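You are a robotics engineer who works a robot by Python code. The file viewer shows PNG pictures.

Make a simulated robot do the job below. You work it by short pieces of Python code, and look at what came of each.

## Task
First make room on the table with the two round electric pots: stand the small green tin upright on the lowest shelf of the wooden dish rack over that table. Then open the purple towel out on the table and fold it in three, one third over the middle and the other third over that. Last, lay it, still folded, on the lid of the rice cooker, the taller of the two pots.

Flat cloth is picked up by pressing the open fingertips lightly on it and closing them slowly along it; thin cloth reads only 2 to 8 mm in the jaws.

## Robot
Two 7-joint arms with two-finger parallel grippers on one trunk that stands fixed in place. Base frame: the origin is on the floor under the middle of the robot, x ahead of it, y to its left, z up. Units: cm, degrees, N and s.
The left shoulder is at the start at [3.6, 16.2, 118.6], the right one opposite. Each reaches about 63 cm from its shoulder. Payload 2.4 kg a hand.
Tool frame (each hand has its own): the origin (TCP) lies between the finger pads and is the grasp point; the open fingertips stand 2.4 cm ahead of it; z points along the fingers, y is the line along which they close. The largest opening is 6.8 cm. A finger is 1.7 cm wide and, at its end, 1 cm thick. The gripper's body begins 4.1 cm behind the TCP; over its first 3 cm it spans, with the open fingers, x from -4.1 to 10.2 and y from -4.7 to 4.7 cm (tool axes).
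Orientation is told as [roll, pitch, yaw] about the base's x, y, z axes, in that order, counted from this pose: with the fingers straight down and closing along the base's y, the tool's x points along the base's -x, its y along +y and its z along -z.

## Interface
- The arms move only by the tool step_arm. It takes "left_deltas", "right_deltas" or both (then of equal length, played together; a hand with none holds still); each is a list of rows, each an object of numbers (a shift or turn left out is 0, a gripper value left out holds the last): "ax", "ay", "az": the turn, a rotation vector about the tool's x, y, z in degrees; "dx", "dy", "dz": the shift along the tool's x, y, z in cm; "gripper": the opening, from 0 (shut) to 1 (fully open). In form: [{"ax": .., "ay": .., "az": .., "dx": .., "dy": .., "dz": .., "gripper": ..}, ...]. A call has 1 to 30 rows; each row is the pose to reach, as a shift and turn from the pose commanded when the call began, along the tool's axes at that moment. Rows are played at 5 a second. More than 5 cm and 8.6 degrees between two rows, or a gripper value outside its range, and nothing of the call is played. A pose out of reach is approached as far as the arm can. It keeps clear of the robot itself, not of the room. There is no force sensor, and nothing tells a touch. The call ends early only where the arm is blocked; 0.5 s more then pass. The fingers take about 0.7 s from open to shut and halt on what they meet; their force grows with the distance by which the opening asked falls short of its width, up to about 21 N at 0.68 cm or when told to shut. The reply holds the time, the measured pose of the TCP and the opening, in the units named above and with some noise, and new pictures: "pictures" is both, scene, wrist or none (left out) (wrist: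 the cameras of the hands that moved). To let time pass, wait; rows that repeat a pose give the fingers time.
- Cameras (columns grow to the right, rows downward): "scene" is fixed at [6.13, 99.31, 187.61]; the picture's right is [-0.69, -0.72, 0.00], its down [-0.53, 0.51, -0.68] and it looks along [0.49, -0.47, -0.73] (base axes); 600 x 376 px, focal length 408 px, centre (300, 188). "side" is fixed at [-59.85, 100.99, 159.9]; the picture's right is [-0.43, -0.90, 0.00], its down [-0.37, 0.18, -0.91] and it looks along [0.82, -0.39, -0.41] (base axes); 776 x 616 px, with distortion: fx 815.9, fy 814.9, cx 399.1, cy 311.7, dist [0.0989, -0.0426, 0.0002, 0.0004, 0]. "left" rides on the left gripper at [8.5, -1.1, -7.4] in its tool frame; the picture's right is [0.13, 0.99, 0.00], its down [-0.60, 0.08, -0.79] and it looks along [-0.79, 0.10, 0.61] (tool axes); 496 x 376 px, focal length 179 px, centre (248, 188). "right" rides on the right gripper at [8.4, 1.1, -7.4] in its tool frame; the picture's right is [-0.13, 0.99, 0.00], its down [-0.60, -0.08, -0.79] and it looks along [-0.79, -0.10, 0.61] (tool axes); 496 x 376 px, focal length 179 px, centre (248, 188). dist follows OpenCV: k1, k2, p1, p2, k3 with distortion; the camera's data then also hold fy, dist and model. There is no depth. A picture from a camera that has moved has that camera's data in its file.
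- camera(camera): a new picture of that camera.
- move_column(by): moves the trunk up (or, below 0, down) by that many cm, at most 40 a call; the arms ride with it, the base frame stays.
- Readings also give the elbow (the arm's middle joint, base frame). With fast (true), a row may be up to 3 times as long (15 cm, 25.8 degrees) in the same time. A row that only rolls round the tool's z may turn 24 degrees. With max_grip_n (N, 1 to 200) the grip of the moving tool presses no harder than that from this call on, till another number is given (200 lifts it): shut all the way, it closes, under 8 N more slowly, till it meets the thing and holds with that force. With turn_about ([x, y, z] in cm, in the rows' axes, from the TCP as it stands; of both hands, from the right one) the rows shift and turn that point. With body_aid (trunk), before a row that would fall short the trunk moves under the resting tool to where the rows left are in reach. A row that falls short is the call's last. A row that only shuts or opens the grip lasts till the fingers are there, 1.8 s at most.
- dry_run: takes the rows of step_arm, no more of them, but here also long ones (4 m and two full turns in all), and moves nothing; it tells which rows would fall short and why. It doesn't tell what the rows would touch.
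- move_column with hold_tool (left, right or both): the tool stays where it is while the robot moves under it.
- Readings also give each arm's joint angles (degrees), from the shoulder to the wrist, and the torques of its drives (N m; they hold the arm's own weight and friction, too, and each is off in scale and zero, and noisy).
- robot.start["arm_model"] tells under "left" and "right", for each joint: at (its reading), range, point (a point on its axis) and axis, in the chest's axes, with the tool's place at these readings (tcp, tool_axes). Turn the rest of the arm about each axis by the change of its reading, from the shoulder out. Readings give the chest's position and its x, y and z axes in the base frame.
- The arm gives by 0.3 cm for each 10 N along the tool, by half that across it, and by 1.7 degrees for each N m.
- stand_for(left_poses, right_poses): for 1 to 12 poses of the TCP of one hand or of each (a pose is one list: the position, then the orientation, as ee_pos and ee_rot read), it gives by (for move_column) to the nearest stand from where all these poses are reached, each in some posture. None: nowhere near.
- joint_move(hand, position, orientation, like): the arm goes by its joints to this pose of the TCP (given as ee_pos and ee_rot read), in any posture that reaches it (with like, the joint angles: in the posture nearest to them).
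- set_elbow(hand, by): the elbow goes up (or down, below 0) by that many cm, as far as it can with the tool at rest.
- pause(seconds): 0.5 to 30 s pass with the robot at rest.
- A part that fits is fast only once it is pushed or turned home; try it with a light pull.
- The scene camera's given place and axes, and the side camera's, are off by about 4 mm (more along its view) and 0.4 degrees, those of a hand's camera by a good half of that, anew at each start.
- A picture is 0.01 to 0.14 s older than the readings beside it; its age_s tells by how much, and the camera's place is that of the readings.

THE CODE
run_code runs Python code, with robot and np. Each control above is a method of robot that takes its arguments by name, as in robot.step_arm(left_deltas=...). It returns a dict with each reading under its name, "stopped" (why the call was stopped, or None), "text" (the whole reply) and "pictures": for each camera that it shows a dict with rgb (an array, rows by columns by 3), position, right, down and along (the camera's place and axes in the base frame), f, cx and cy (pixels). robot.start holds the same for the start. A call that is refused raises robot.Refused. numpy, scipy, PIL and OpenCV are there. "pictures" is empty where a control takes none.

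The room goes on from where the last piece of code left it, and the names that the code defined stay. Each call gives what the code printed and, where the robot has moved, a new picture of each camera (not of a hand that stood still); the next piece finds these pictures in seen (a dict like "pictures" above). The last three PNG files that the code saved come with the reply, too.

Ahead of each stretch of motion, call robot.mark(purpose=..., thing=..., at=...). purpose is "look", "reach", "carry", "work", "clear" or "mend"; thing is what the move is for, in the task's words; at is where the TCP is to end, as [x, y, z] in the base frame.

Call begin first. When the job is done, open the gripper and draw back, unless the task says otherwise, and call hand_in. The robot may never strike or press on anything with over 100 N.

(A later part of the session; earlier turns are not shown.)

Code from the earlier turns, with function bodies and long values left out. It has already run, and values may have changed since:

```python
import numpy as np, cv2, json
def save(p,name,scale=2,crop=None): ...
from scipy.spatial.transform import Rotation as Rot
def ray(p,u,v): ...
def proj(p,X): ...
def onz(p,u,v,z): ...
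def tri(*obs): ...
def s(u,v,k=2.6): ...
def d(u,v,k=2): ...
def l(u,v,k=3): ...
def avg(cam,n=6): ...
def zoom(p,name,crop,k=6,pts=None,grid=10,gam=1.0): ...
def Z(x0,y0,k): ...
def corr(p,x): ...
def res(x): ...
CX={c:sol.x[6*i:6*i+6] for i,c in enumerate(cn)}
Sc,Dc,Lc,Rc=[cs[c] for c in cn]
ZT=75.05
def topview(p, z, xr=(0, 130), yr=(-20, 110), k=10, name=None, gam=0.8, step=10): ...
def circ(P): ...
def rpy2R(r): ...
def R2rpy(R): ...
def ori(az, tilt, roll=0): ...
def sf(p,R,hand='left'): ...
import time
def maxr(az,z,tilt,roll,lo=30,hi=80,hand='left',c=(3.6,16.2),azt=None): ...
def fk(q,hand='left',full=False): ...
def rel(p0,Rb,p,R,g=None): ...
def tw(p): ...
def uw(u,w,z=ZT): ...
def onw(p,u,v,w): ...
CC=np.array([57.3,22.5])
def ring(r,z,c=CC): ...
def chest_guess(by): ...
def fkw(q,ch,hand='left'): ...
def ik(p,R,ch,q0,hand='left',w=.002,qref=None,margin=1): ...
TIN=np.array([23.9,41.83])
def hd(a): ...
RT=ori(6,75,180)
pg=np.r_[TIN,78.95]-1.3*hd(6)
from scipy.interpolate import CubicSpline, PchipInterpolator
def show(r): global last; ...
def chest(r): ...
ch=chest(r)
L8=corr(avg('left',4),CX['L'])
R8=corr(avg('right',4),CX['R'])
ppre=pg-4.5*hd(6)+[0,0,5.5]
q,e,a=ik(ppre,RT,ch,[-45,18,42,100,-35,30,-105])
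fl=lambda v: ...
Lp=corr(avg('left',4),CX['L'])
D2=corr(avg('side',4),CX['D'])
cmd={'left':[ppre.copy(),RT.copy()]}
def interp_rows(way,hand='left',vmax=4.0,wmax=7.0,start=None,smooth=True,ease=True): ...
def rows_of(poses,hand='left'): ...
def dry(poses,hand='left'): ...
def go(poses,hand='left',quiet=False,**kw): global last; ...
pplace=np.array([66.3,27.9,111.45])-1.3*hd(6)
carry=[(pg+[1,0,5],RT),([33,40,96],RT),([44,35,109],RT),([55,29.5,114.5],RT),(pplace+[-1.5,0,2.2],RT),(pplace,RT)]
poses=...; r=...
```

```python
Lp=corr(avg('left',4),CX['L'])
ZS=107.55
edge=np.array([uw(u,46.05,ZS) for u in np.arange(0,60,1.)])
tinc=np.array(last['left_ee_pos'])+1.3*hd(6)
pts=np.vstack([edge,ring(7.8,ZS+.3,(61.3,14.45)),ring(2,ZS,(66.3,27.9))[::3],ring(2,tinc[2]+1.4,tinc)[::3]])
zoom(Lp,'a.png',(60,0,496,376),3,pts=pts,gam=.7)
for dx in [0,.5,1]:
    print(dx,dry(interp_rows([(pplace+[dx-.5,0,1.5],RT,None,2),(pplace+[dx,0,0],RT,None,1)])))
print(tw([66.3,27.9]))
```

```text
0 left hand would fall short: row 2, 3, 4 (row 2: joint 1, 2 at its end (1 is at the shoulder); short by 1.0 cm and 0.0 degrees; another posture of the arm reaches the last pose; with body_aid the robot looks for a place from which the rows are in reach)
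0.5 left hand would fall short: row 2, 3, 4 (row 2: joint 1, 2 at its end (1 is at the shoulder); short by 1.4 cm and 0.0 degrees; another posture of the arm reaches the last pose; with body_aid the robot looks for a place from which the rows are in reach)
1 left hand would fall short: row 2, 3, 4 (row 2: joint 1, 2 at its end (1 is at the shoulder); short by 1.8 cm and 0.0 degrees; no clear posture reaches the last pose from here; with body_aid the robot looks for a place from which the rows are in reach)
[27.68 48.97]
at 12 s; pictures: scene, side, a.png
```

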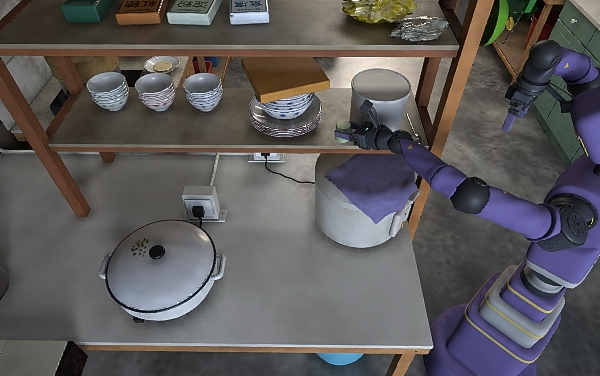

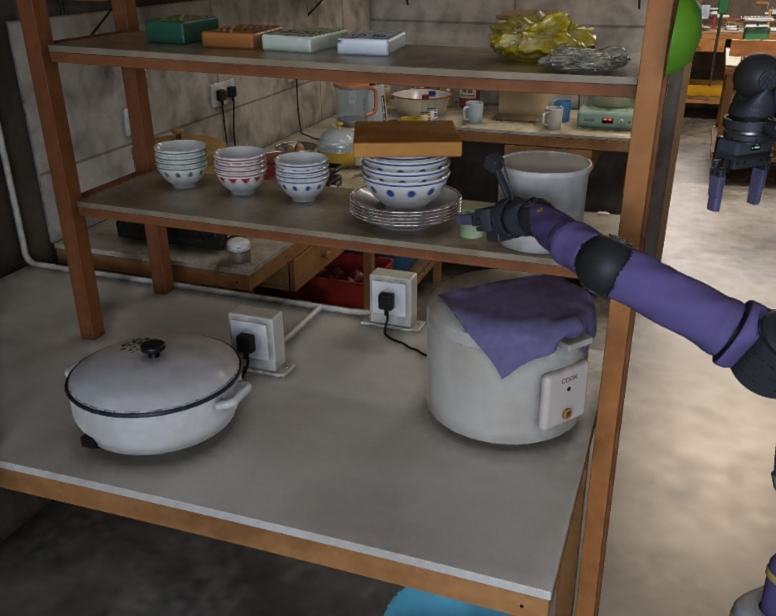

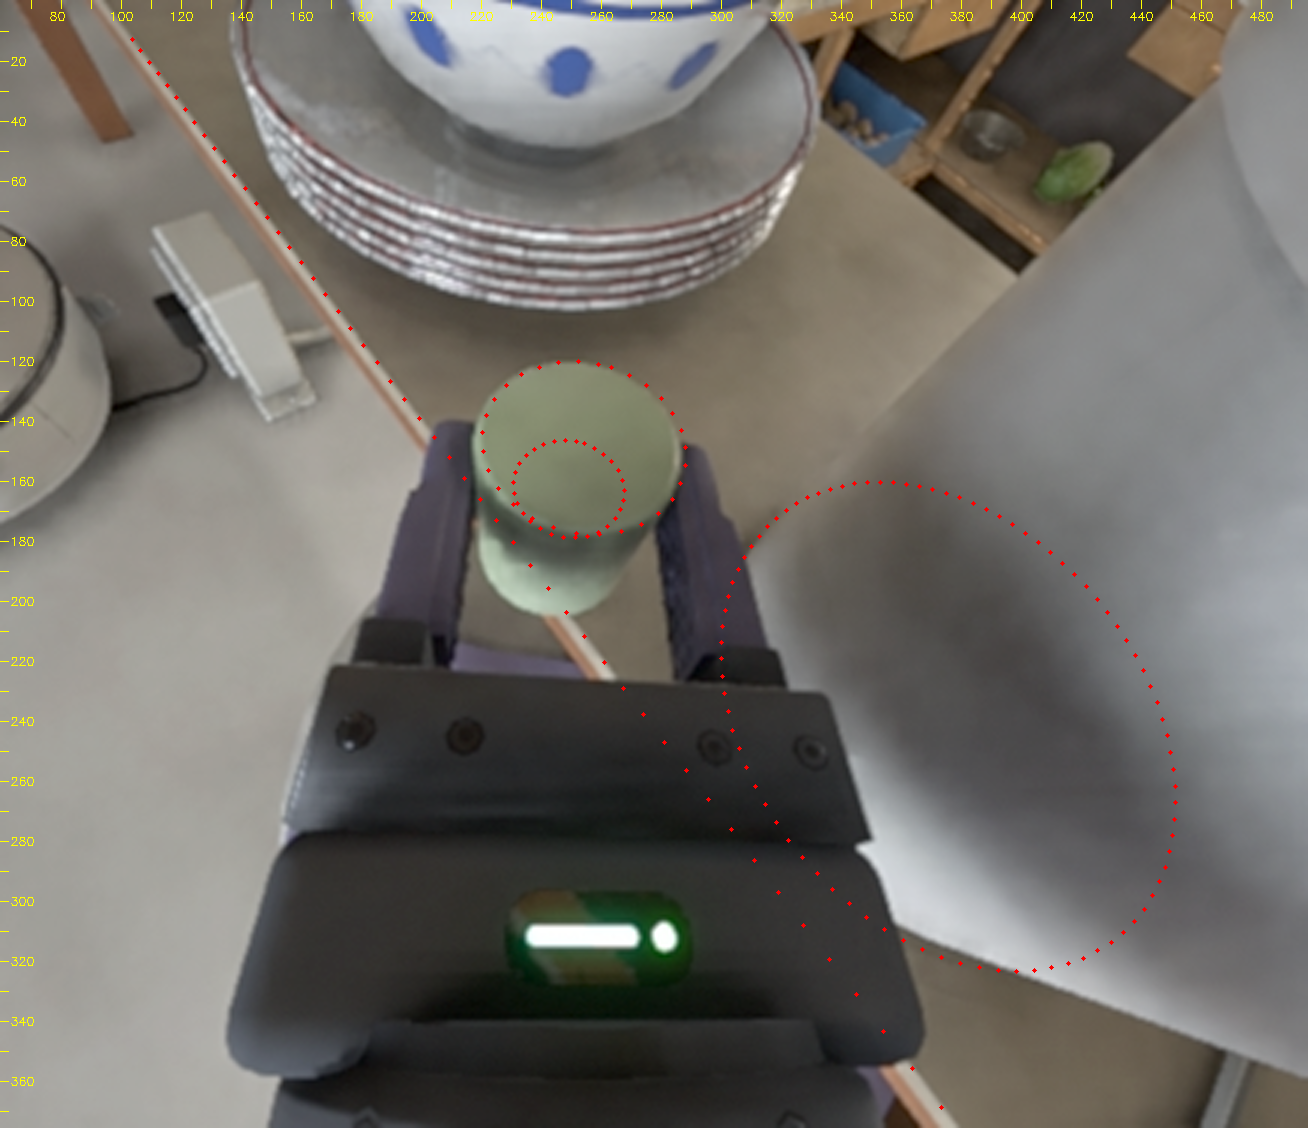

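```python
def chest_guess(by):
    dx=np.interp(by,[-40,-30,-20,-8,0],[7.5,5,3,1.1,0]);ang=np.interp(by,[-40,-8,0],[17,6.1,3.8])
    return np.array([1.93+dx,.19,118.62+by]),Rot.from_euler('y',ang,degrees=True).as_matrix()
qn=np.array(last['left_joint angles']);chn=chest(last)
off=np.array(last['left_ee_pos'])-fkw(qn,chn)[0];print(off)
for by in [-8,-12,-15,-18]:
    c_=chn if by==-8 else chest_guess(by)
    for az in [-10,-2,6]:
        out=[]
        for y in [26.5,27.2,27.9]:
            t_=np.array([66.3+(y-27.9),y,111.45]);p=t_-1.3*hd(az)
            q,e,a=ik(p-off,ori(az,75,180),c_,qn,margin=1.5)
            nrm=hd(az+90);clear=(t_[:2]-[61.3,14.45])@nrm[:2]-4.3-7.8
            out.append((y,round(e,2),round(float(clear),1),q[[0,1,3]].round().tolist()))
        print(by,az,out)
for az,y in [(-2,26.8),(-8,26.5),(-2,27.2),(6,27.2)]:
    t_=np.array([66.3+(y-27.9),y,111.45]);p=t_-1.3*hd(az);R=ori(az,75,180)
    print(az,y,dry(interp_rows([(p+[-.5,0,1.5],R,None,2),(p,R,None,1)])))
```

```text
[ 0.5   0.26 -0.34]
-8 -10 [(26.5, np.float64(0.17), 0.4, [-64.0, 145.0, 43.0]), (27.2, np.float64(0.83), 1.2, [-64.0, 145.0, 42.0]), (27.9, np.float64(1.5), 2.0, [-64.0, 145.0, 41.0])]
-8 -2 [(26.5, np.float64(0.01), 0.1, [-64.0, 145.0, 49.0]), (27.2, np.float64(0.57), 0.8, [-64.0, 145.0, 47.0]), (27.9, np.float64(1.22), 1.5, [-64.0, 145.0, 45.0])]
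-8 6 [(26.5, np.float64(0.22), -0.5, [-64.0, 145.0, 54.0]), (27.2, np.float64(0.76), 0.1, [-64.0, 145.0, 52.0]), (27.9, np.float64(1.35), 0.8, [-64.0, 145.0, 50.0])]
-12 -10 [(26.5, np.float64(0.6), 0.4, [-64.0, 141.0, 50.0]), (27.2, np.float64(0.9), 1.2, [-64.0, 142.0, 47.0]), (27.9, np.float64(1.25), 2.0, [-64.0, 144.0, 44.0])]
-12 -2 [(26.5, np.float64(0.0), 0.1, [-62.0, 144.0, 48.0]), (27.2, np.float64(0.23), 0.8, [-64.0, 145.0, 43.0]), (27.9, np.float64(0.82), 1.5, [-64.0, 145.0, 41.0])]
-12 6 [(26.5, np.float64(0.0), -0.5, [-63.0, 145.0, 51.0]), (27.2, np.float64(0.4), 0.1, [-64.0, 145.0, 48.0]), (27.9, np.float64(0.93), 0.8, [-64.0, 145.0, 47.0])]
-15 -10 [(26.5, np.float64(0.7), 0.4, [-62.0, 141.0, 49.0]), (27.2, np.float64(1.0), 1.2, [-62.0, 143.0, 46.0]), (27.9, np.float64(1.34), 2.0, [-63.0, 144.0, 44.0])]
-15 -2 [(26.5, np.float64(0.0), 0.1, [-59.0, 145.0, 45.0]), (27.2, np.float64(0.35), 0.8, [-64.0, 145.0, 41.0]), (27.9, np.float64(0.88), 1.5, [-64.0, 145.0, 40.0])]
-15 6 [(26.5, np.float64(0.07), -0.5, [-64.0, 145.0, 49.0]), (27.2, np.float64(0.5), 0.1, [-64.0, 145.0, 47.0]), (27.9, np.float64(0.98), 0.8, [-64.0, 145.0, 45.0])]
-18 -10 [(26.5, np.float64(0.87), 0.4, [-57.0, 143.0, 47.0]), (27.2, np.float64(1.18), 1.2, [-58.0, 144.0, 45.0]), (27.9, np.float64(1.53), 2.0, [-58.0, 145.0, 43.0])]
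-18 -2 [(26.5, np.float64(0.25), 0.1, [-60.0, 145.0, 43.0]), (27.2, np.float64(0.71), 0.8, [-60.0, 145.0, 41.0]), (27.9, np.float64(1.2), 1.5, [-61.0, 145.0, 40.0])]
-18 6 [(26.5, np.float64(0.44), -0.5, [-60.0, 145.0, 49.0]), (27.2, np.float64(0.85), 0.1, [-61.0, 145.0, 47.0]), (27.9, np.float64(1.3), 0.8, [-61.0, 145.0, 45.0])]
-2 26.8 left hand would fall short: row 4 (row 4: joint 1, 2 at its end (1 is at the shoulder); short by 0.6 cm and 0.0 degrees; another posture of the arm reaches the last pose; with body_aid the robot looks for a place from which the rows are in reach)
-8 26.5 left hand would fall short: row 3, 4 (row 3: joint 1, 7 at its end (1 is at the shoulder); short by 0.9 cm and 2.0 degrees; another posture of the arm reaches the last pose; with body_aid the robot looks for a place from which the rows are in reach)
-2 27.2 left hand would fall short: row 3, 4 (row 3: joint 1, 2 at its end (1 is at the shoulder); short by 0.9 cm and 0.0 degrees; another posture of the arm reaches the last pose; with body_aid the robot looks for a place from which the rows are in reach)
6 27.2 left hand would fall short: row 2, 3, 4 (row 2: joint 1, 2 at its end (1 is at the shoulder); short by 0.5 cm and 0.0 degrees; another posture of the arm reaches the last pose; with body_aid the robot looks for a place from which the rows are in reach)
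at 12 s; pictures: scene, side
```

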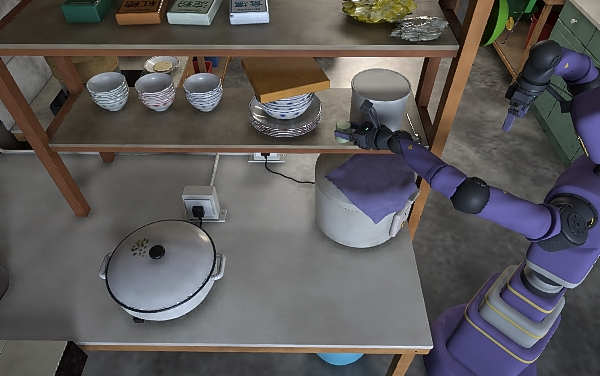

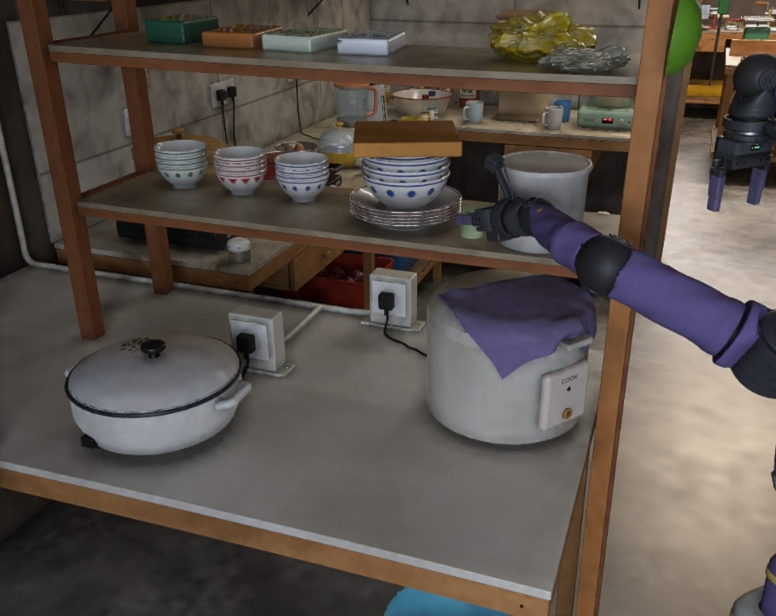

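```python
for az,x,y in [(4,65.0,27.0),(4,65.1,26.8),(2,65.0,26.8),(4,64.9,26.6),(3,64.8,26.8),(1,64.8,26.6)]:
    t_=np.array([x,y,111.45]);p=t_-1.3*hd(az);R=ori(az,75,180)
    print(az,x,y,'edge dist',round(tw(t_)[1]-46.05,2),'clear',round((t_[:2]-[61.3,14.45])@hd(az+90)[:2]-3.8-7.8,2),dry(interp_rows([(p+[-.4,0,1.5],R,None,2),(p,R,None,1)]))[:150])
```

```text
4 65.0 27.0 edge dist 2.63 clear 0.66 every row is in reach
4 65.1 26.8 edge dist 2.85 clear 0.45 left hand would fall short: row 4 (row 4: joint 1, 2 at its end (1 is at the shoulder); short by 0.8 cm and 0.0 degrees; another posture of the arm re
2 65.0 26.8 edge dist 2.78 clear 0.61 every row is in reach
4 64.9 26.6 edge dist 2.85 clear 0.27 every row is in reach
3 64.8 26.8 edge dist 2.63 clear 0.55 every row is in reach
1 64.8 26.6 edge dist 2.78 clear 0.49 every row is in reach
at 12 s; pictures: scene, side
```

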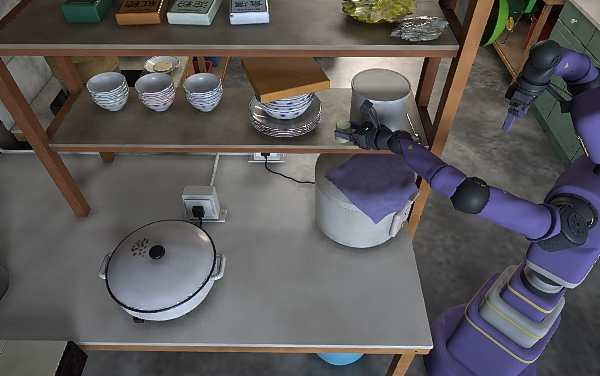

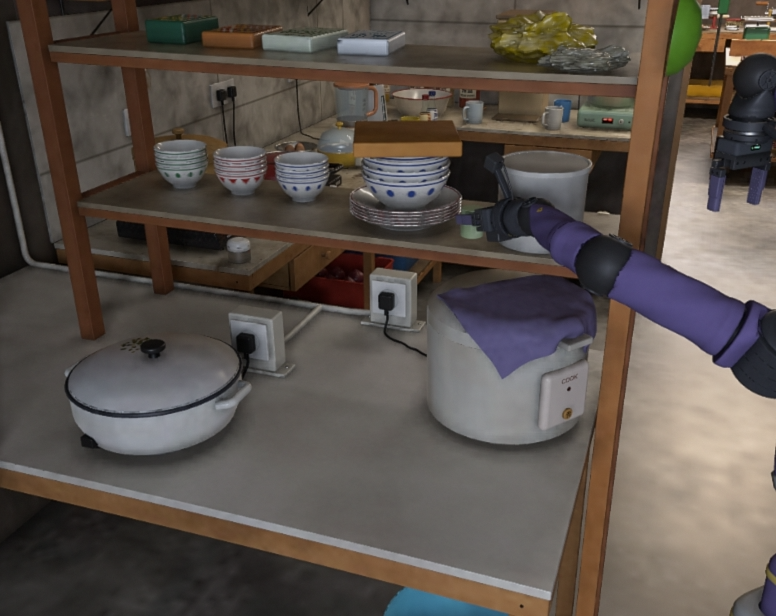

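```python
R2=ori(2,75,180);pplace=np.array([65.0,26.8,111.52])-1.3*hd(2)
robot.mark(purpose='carry',thing='small green tin',at=fl(pplace))
r=go(interp_rows([(pplace+[-.3,0,1.4],R2,None,1.5),(pplace,R2,None,.5)]))
Lp=corr(avg('left',3),CX['L']);D2=corr(avg('side',3),CX['D'])
tinc=np.array(last['left_ee_pos'])+1.3*hd(2)
zoom(D2,'a.png',(420,150,580,280),7,gam=.7,pts=ring(2,ZS,tinc)[::6])
zoom(Lp,'b.png',(130,60,400,300),4,pts=np.vstack([edge,ring(2,ZS,tinc)[::3]]),gam=.7)
```

```text
t 14.0 pos [63.84, 26.89, 111.49] err [ 0.14  0.14 -0.03] 0.2 w 4.1 q [-65.9, 145.9, 63.2, 48.8, 68.2, -18.1, -134.4] tau [9.32, 1.8, 3.81, -1.76, -0.22, 0.66, 0.09] elbow [24.88, 27.51, 115.74] chest [3.24, 0.05, 110.6] stopped None
at 14 s; pictures: scene, left, side, a.png, b.png
```

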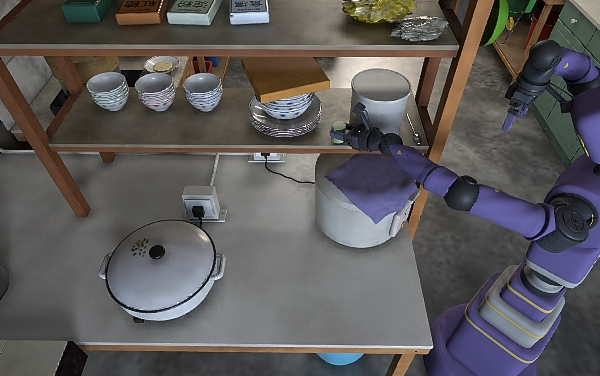

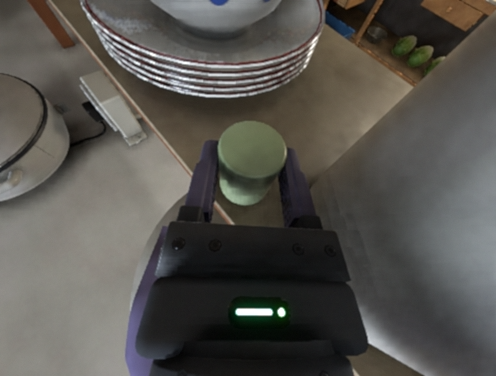

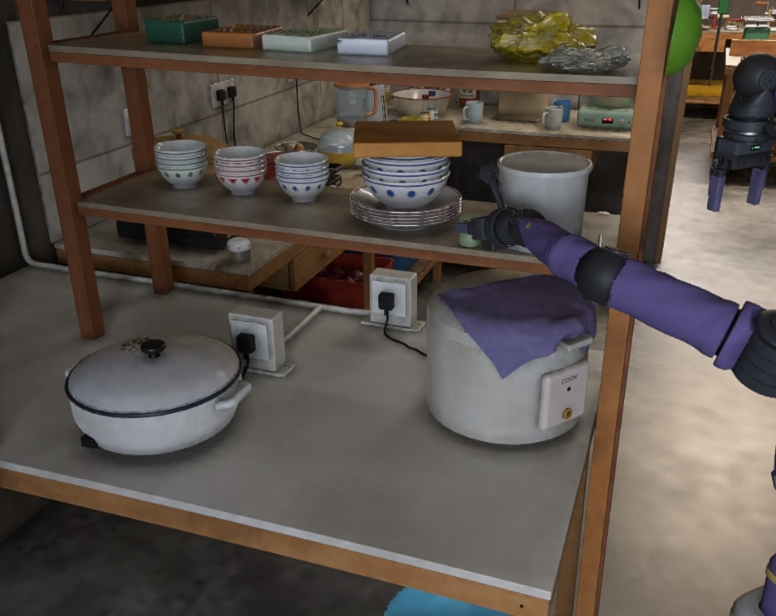

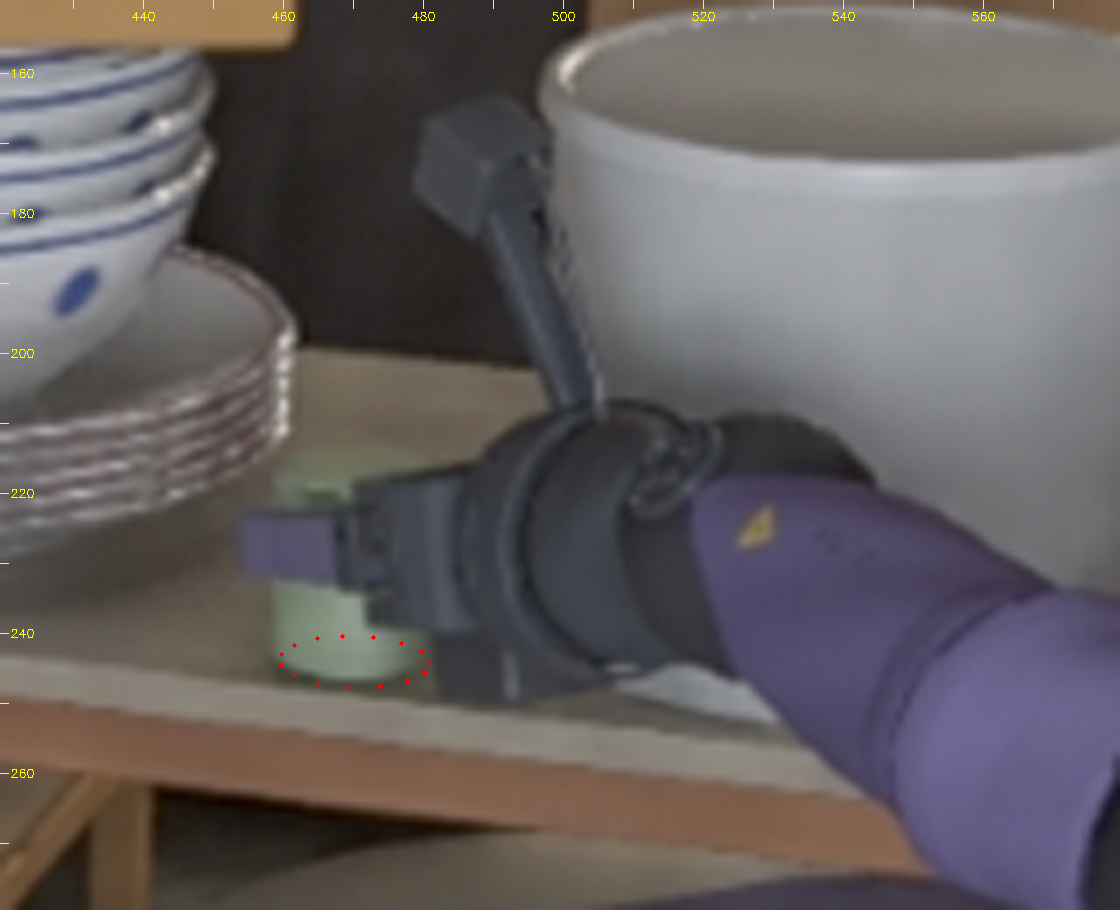

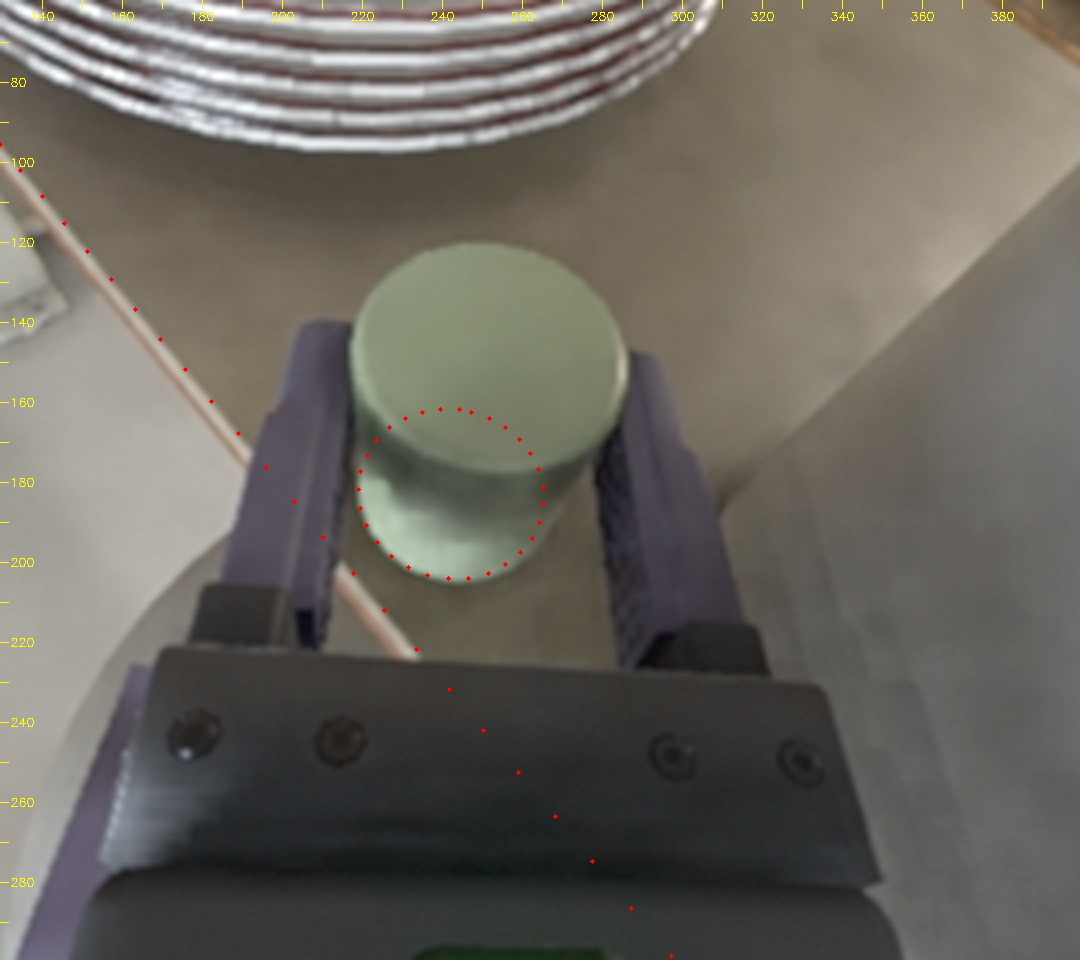

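```python
pv=np.array([45,33,113.]);RV=ori(8,48,180)
robot.mark(purpose='clear',thing='small green tin',at=fl(pv))
poses=[(pplace,R2,.8)]+interp_rows([(pplace+[-4.5,.2,1.2],R2,.8,1.8),([53,30,114.5],ori(5,66,180),.8,3.2),(pv,RV,1,3.2)])
print(len(poses),dry(poses))
r=go(poses)
Lv=corr(avg('left',5),CX['L'])
zoom(Lv,'a.png',(120,0,496,330),4,gam=.7)
```

```text
9 every row is in reach
t 17.1 pos [45.01, 32.96, 113.09] err [ 0.01 -0.04  0.09] 0.2 w 6.78 q [-28.9, 111.4, 53.1, 97.5, 82.8, -62.9, -143.7] tau [4.58, 6.56, 5.0, -1.42, -0.24, 0.64, 0.01] elbow [11.95, 38.17, 118.57] chest [2.99, 0.31, 110.85] stopped None
at 17 s; pictures: scene, left, side, a.png
```

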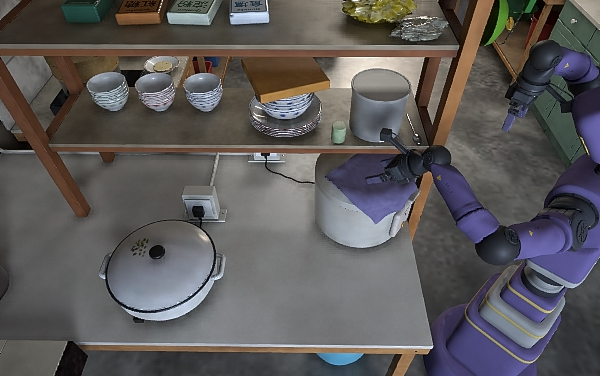

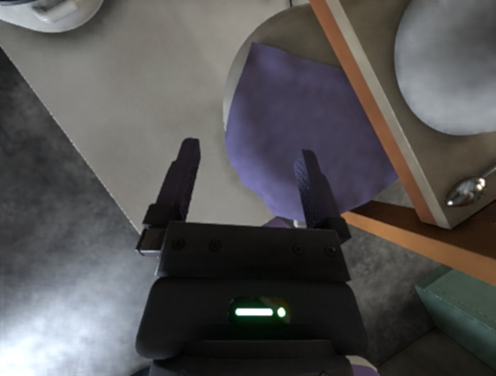

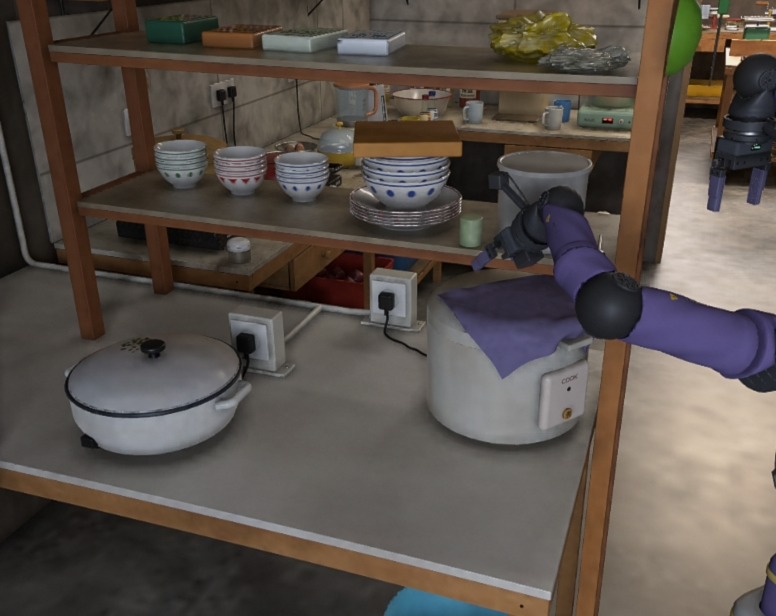

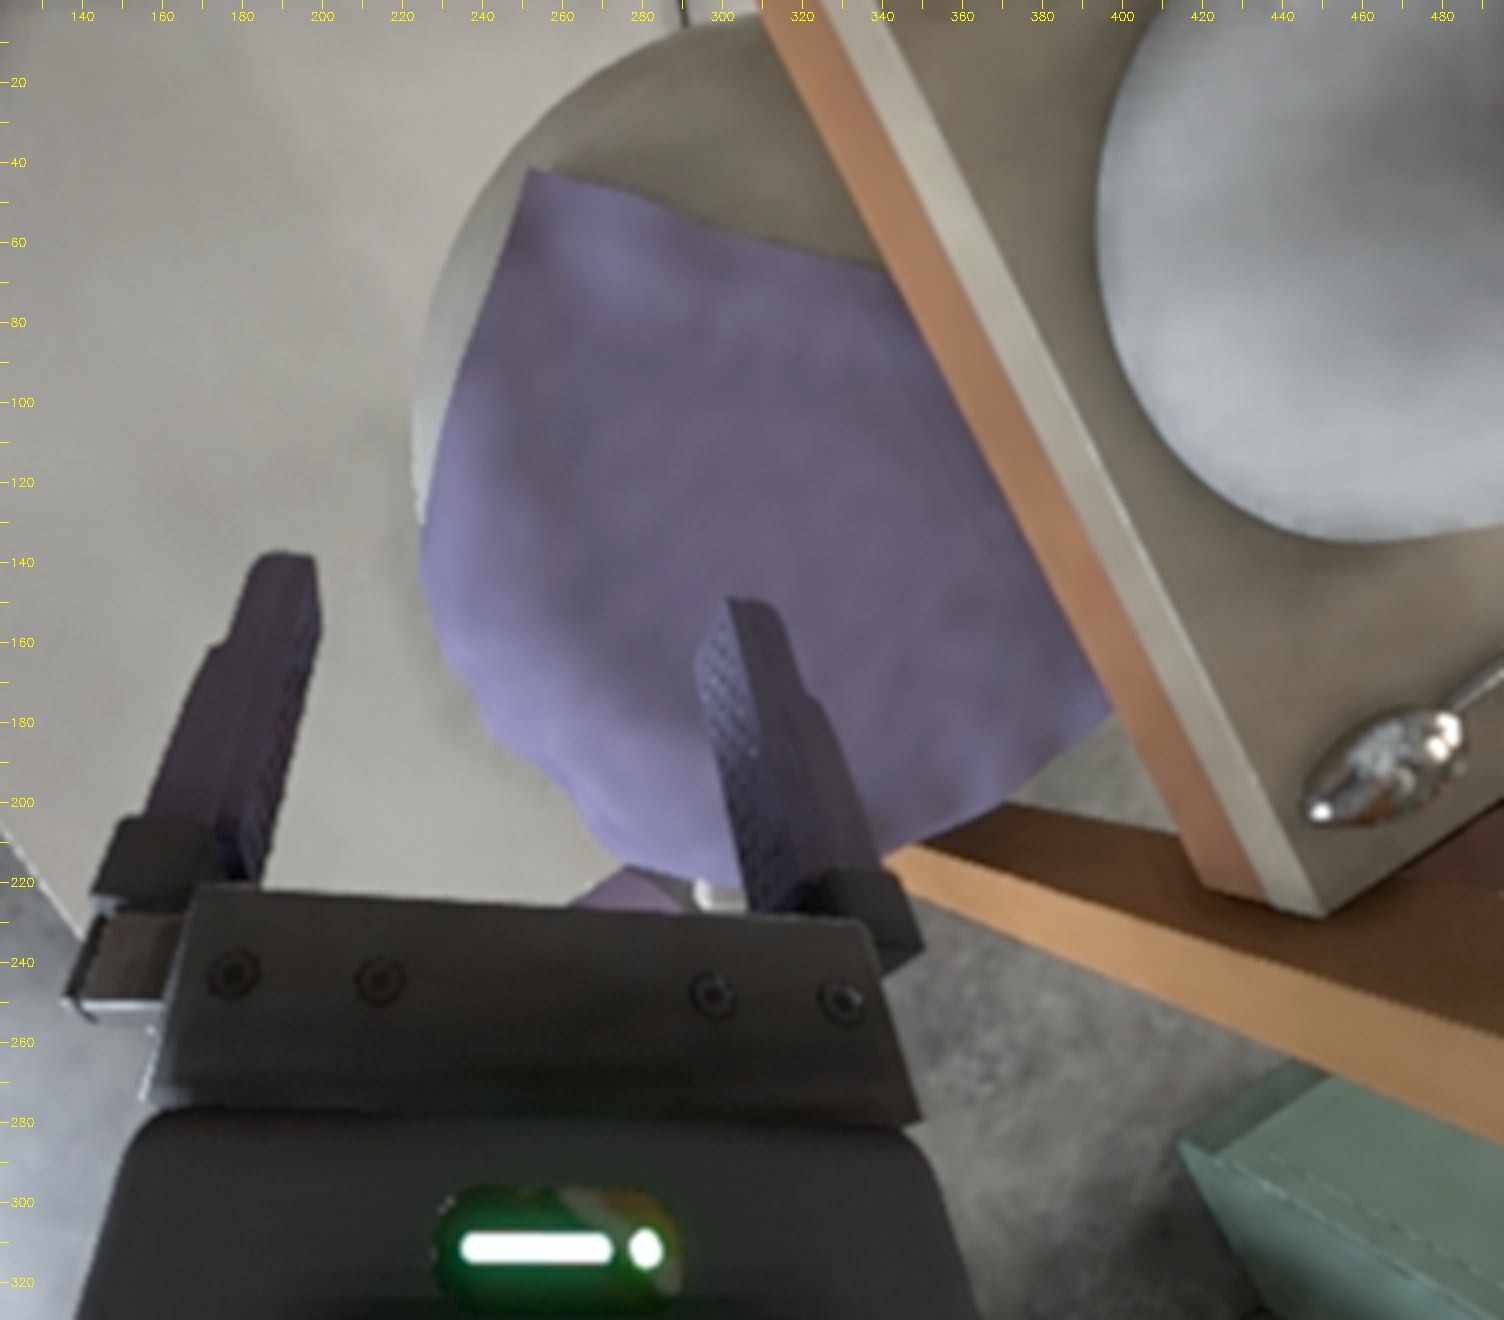

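```python
sG=Z(290,120,6);dG=Z(400,240,5);lG=Z(120,0,4)
eS=[sG(*q) for q in [(213,342),(240,362),(265,382),(295,410),(330,450),(355,477),(378,502),(405,523),(430,545),(480,585),(515,625)]]
eD=[dG(*q) for q in [(187,275),(215,297),(240,325),(280,380),(305,420),(330,460),(365,500),(400,545),(460,610),(512,693)]]
eL=[lG(*q) for q in [(529,168),(520,210),(505,260),(470,350),(445,430),(425,520)]]
def dens(c,n=300):
    c=np.array(c);s_=np.r_[0,np.cumsum(np.linalg.norm(np.diff(c,axis=0),axis=1))];t=np.linspace(0,s_[-1],n)
    return np.c_[np.interp(t,s_,c[:,0]),np.interp(t,s_,c[:,1])]
def curve3(p1,c1,p2,c2,tr=(60,160)):
    out=[];C=dens(c2)
    for u,v in c1:
        o,dd=ray(p1,u,v);ts=np.arange(tr[0],tr[1],.05);P=o+ts[:,None]*dd;uv=proj(p2,P)
        dist=np.linalg.norm(uv[:,None]-C[None],axis=2).min(1);i=dist.argmin();out.append(np.r_[P[i],dist[i]])
    return np.array(out)
E1=curve3(Sc,eS,Dc,eD,(115,130));E2=curve3(Sc,eS,Lv,eL,(115,130))
for a,b in zip(E1,E2): print(a,round(np.linalg.norm(a[:2]-CC),1),'|',b,round(np.linalg.norm(b[:2]-CC),1))
print('len',np.linalg.norm(np.diff(E1[:,:3],axis=0),axis=1).sum())
print('B',tri((Sc,*eS[0]),(Dc,*eD[0]),(Lv,*eL[0])))
fD=[dG(*q) for q in [(187,275),(230,258),(270,241),(340,240),(420,220),(520,202),(620,185),(720,175)]]
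fL=[lG(*q) for q in [(529,168),(580,180),(630,191),(700,220),(790,248),(885,270)]]
print(curve3(Lv,fL,Dc,fD,(20,40)))
zoom(L8,'a.png',(180,95,300,215),9,gam=.7);zoom(R8,'b.png',(270,60,420,200),8,gam=.7)
```

```text
[ 61.65  35.48 100.02   0.02] 13.7 | [61.81 35.29 99.77  0.16] 13.6
[ 59.74  35.56 100.08   0.05] 13.3 | [59.92 35.35 99.79  0.13] 13.1
[58.28 35.28 99.54  0.02] 12.8 | [58.04 35.57 99.94  0.14] 13.1
[56.93 34.41 97.88  0.04] 11.9 | [55.76 35.9  99.94  0.13] 13.5
[53.25 36.08 99.17  0.02] 14.2 | [53.19 36.16 99.29  0.06] 14.3
[52.85 34.31 96.08  0.03] 12.6 | [51.48 36.21 98.75  0.01] 14.9
[50.48 35.46 97.12  0.03] 14.6 | [50.13 35.97 97.84  6.44] 15.3
[49.44 34.43 95.57  0.02] 14.3 | [48.83 35.35 96.86 17.59] 15.4
[48.17 33.88 94.52  0.06] 14.6 | [47.7  34.61 95.55 27.41] 15.5
[46.65 31.07 90.25  0.  ] 13.7 | [45.64 32.76 92.65 44.4 ] 15.5
[43.52 32.32 91.    0.09] 16.9 | [44.26 30.99 89.09 55.03] 15.6
len 29.123631122161846
B (array([61.98, 35.31, 99.9 ]), [0.21, 0.04, 0.19])
[[ 62.26  35.28  99.82   0.4 ]
 [ 62.12  33.6  100.19   0.08]
 [ 61.94  31.99 100.65   0.06]
 [ 62.04  29.49 100.22   0.18]
 [ 62.01  26.33 100.28   0.07]
 [ 62.35  22.89 100.14   0.06]]
at 17 s; pictures: a.png, b.png
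```

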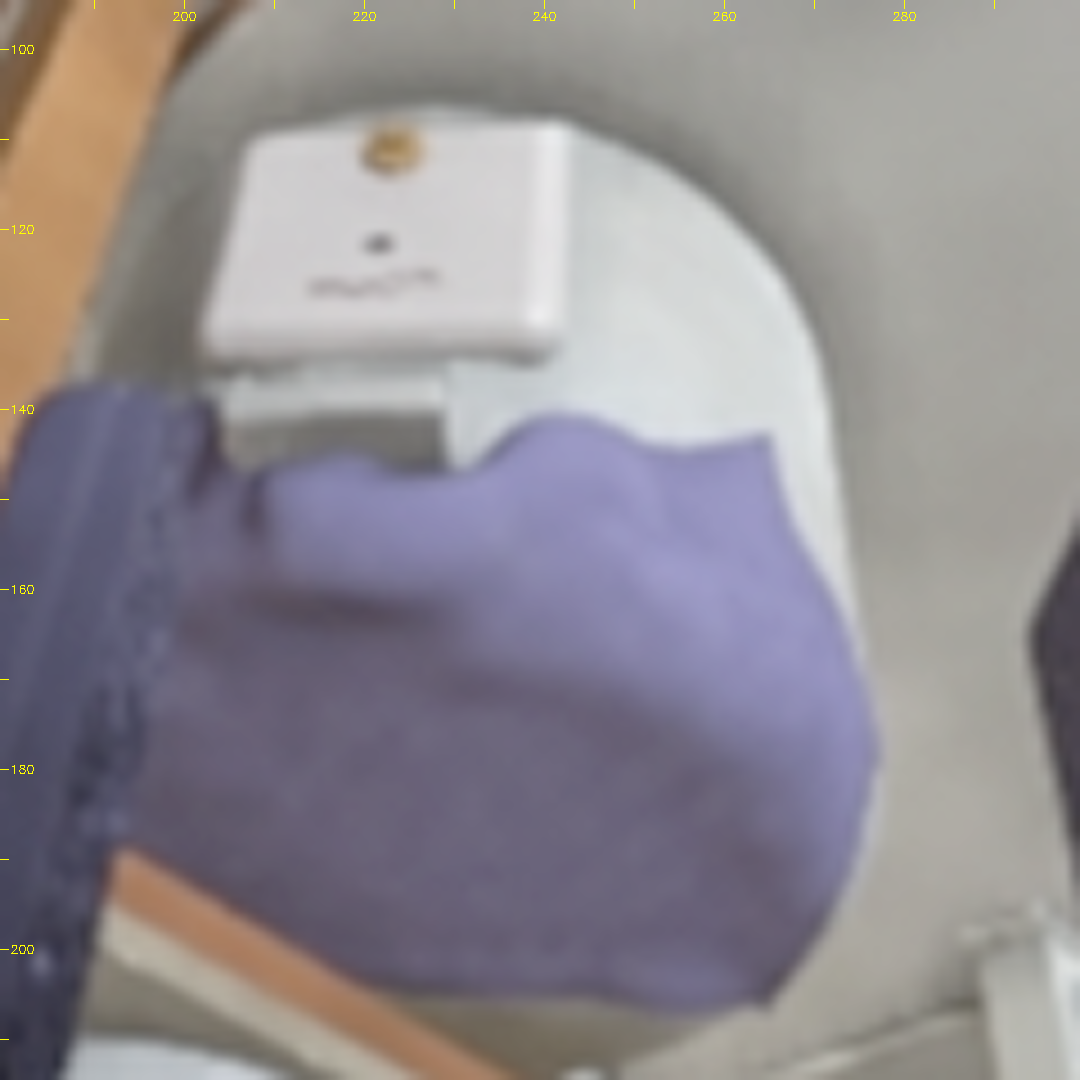

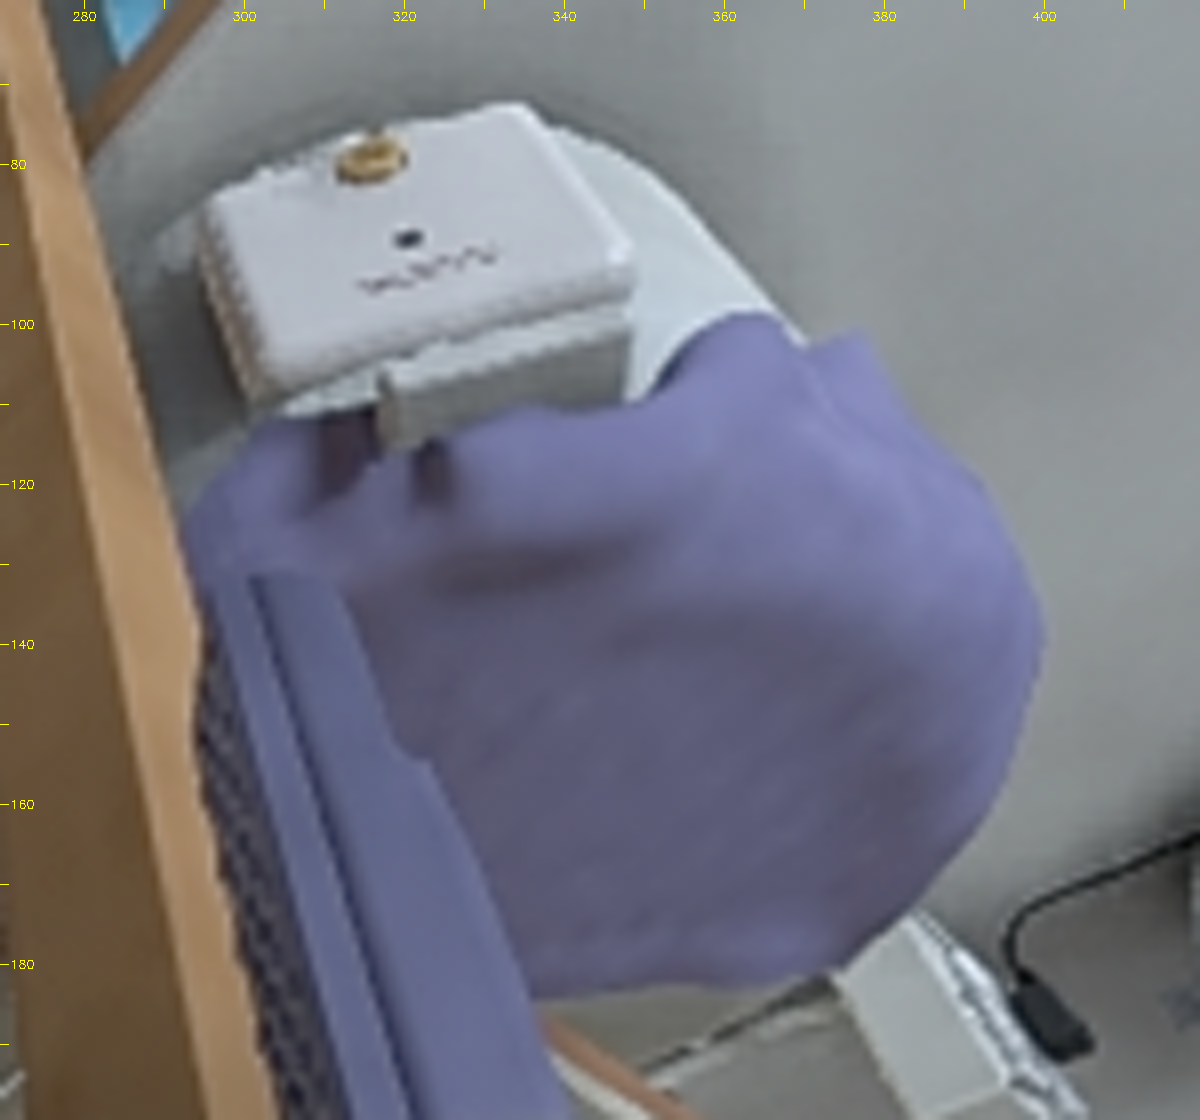

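```python
import os, scipy
print(os.cpu_count(), np.__version__, scipy.__version__)
t=time.time();A_=np.random.rand(500,500);B_=np.random.rand(500,3)
for i in range(1000): A_@B_
print(time.time()-t)
Rn=corr(avg('right',4),CX['R'])
zoom(Rn,'a.png',(215,40,420,220),7,gam=.6,pts=np.vstack([ring(15.1,76.3),ring(15.2,97.3)]))
```

```text
2 2.3.5 1.16.1
0.17682266235351562
at 17 s; pictures: a.png
```

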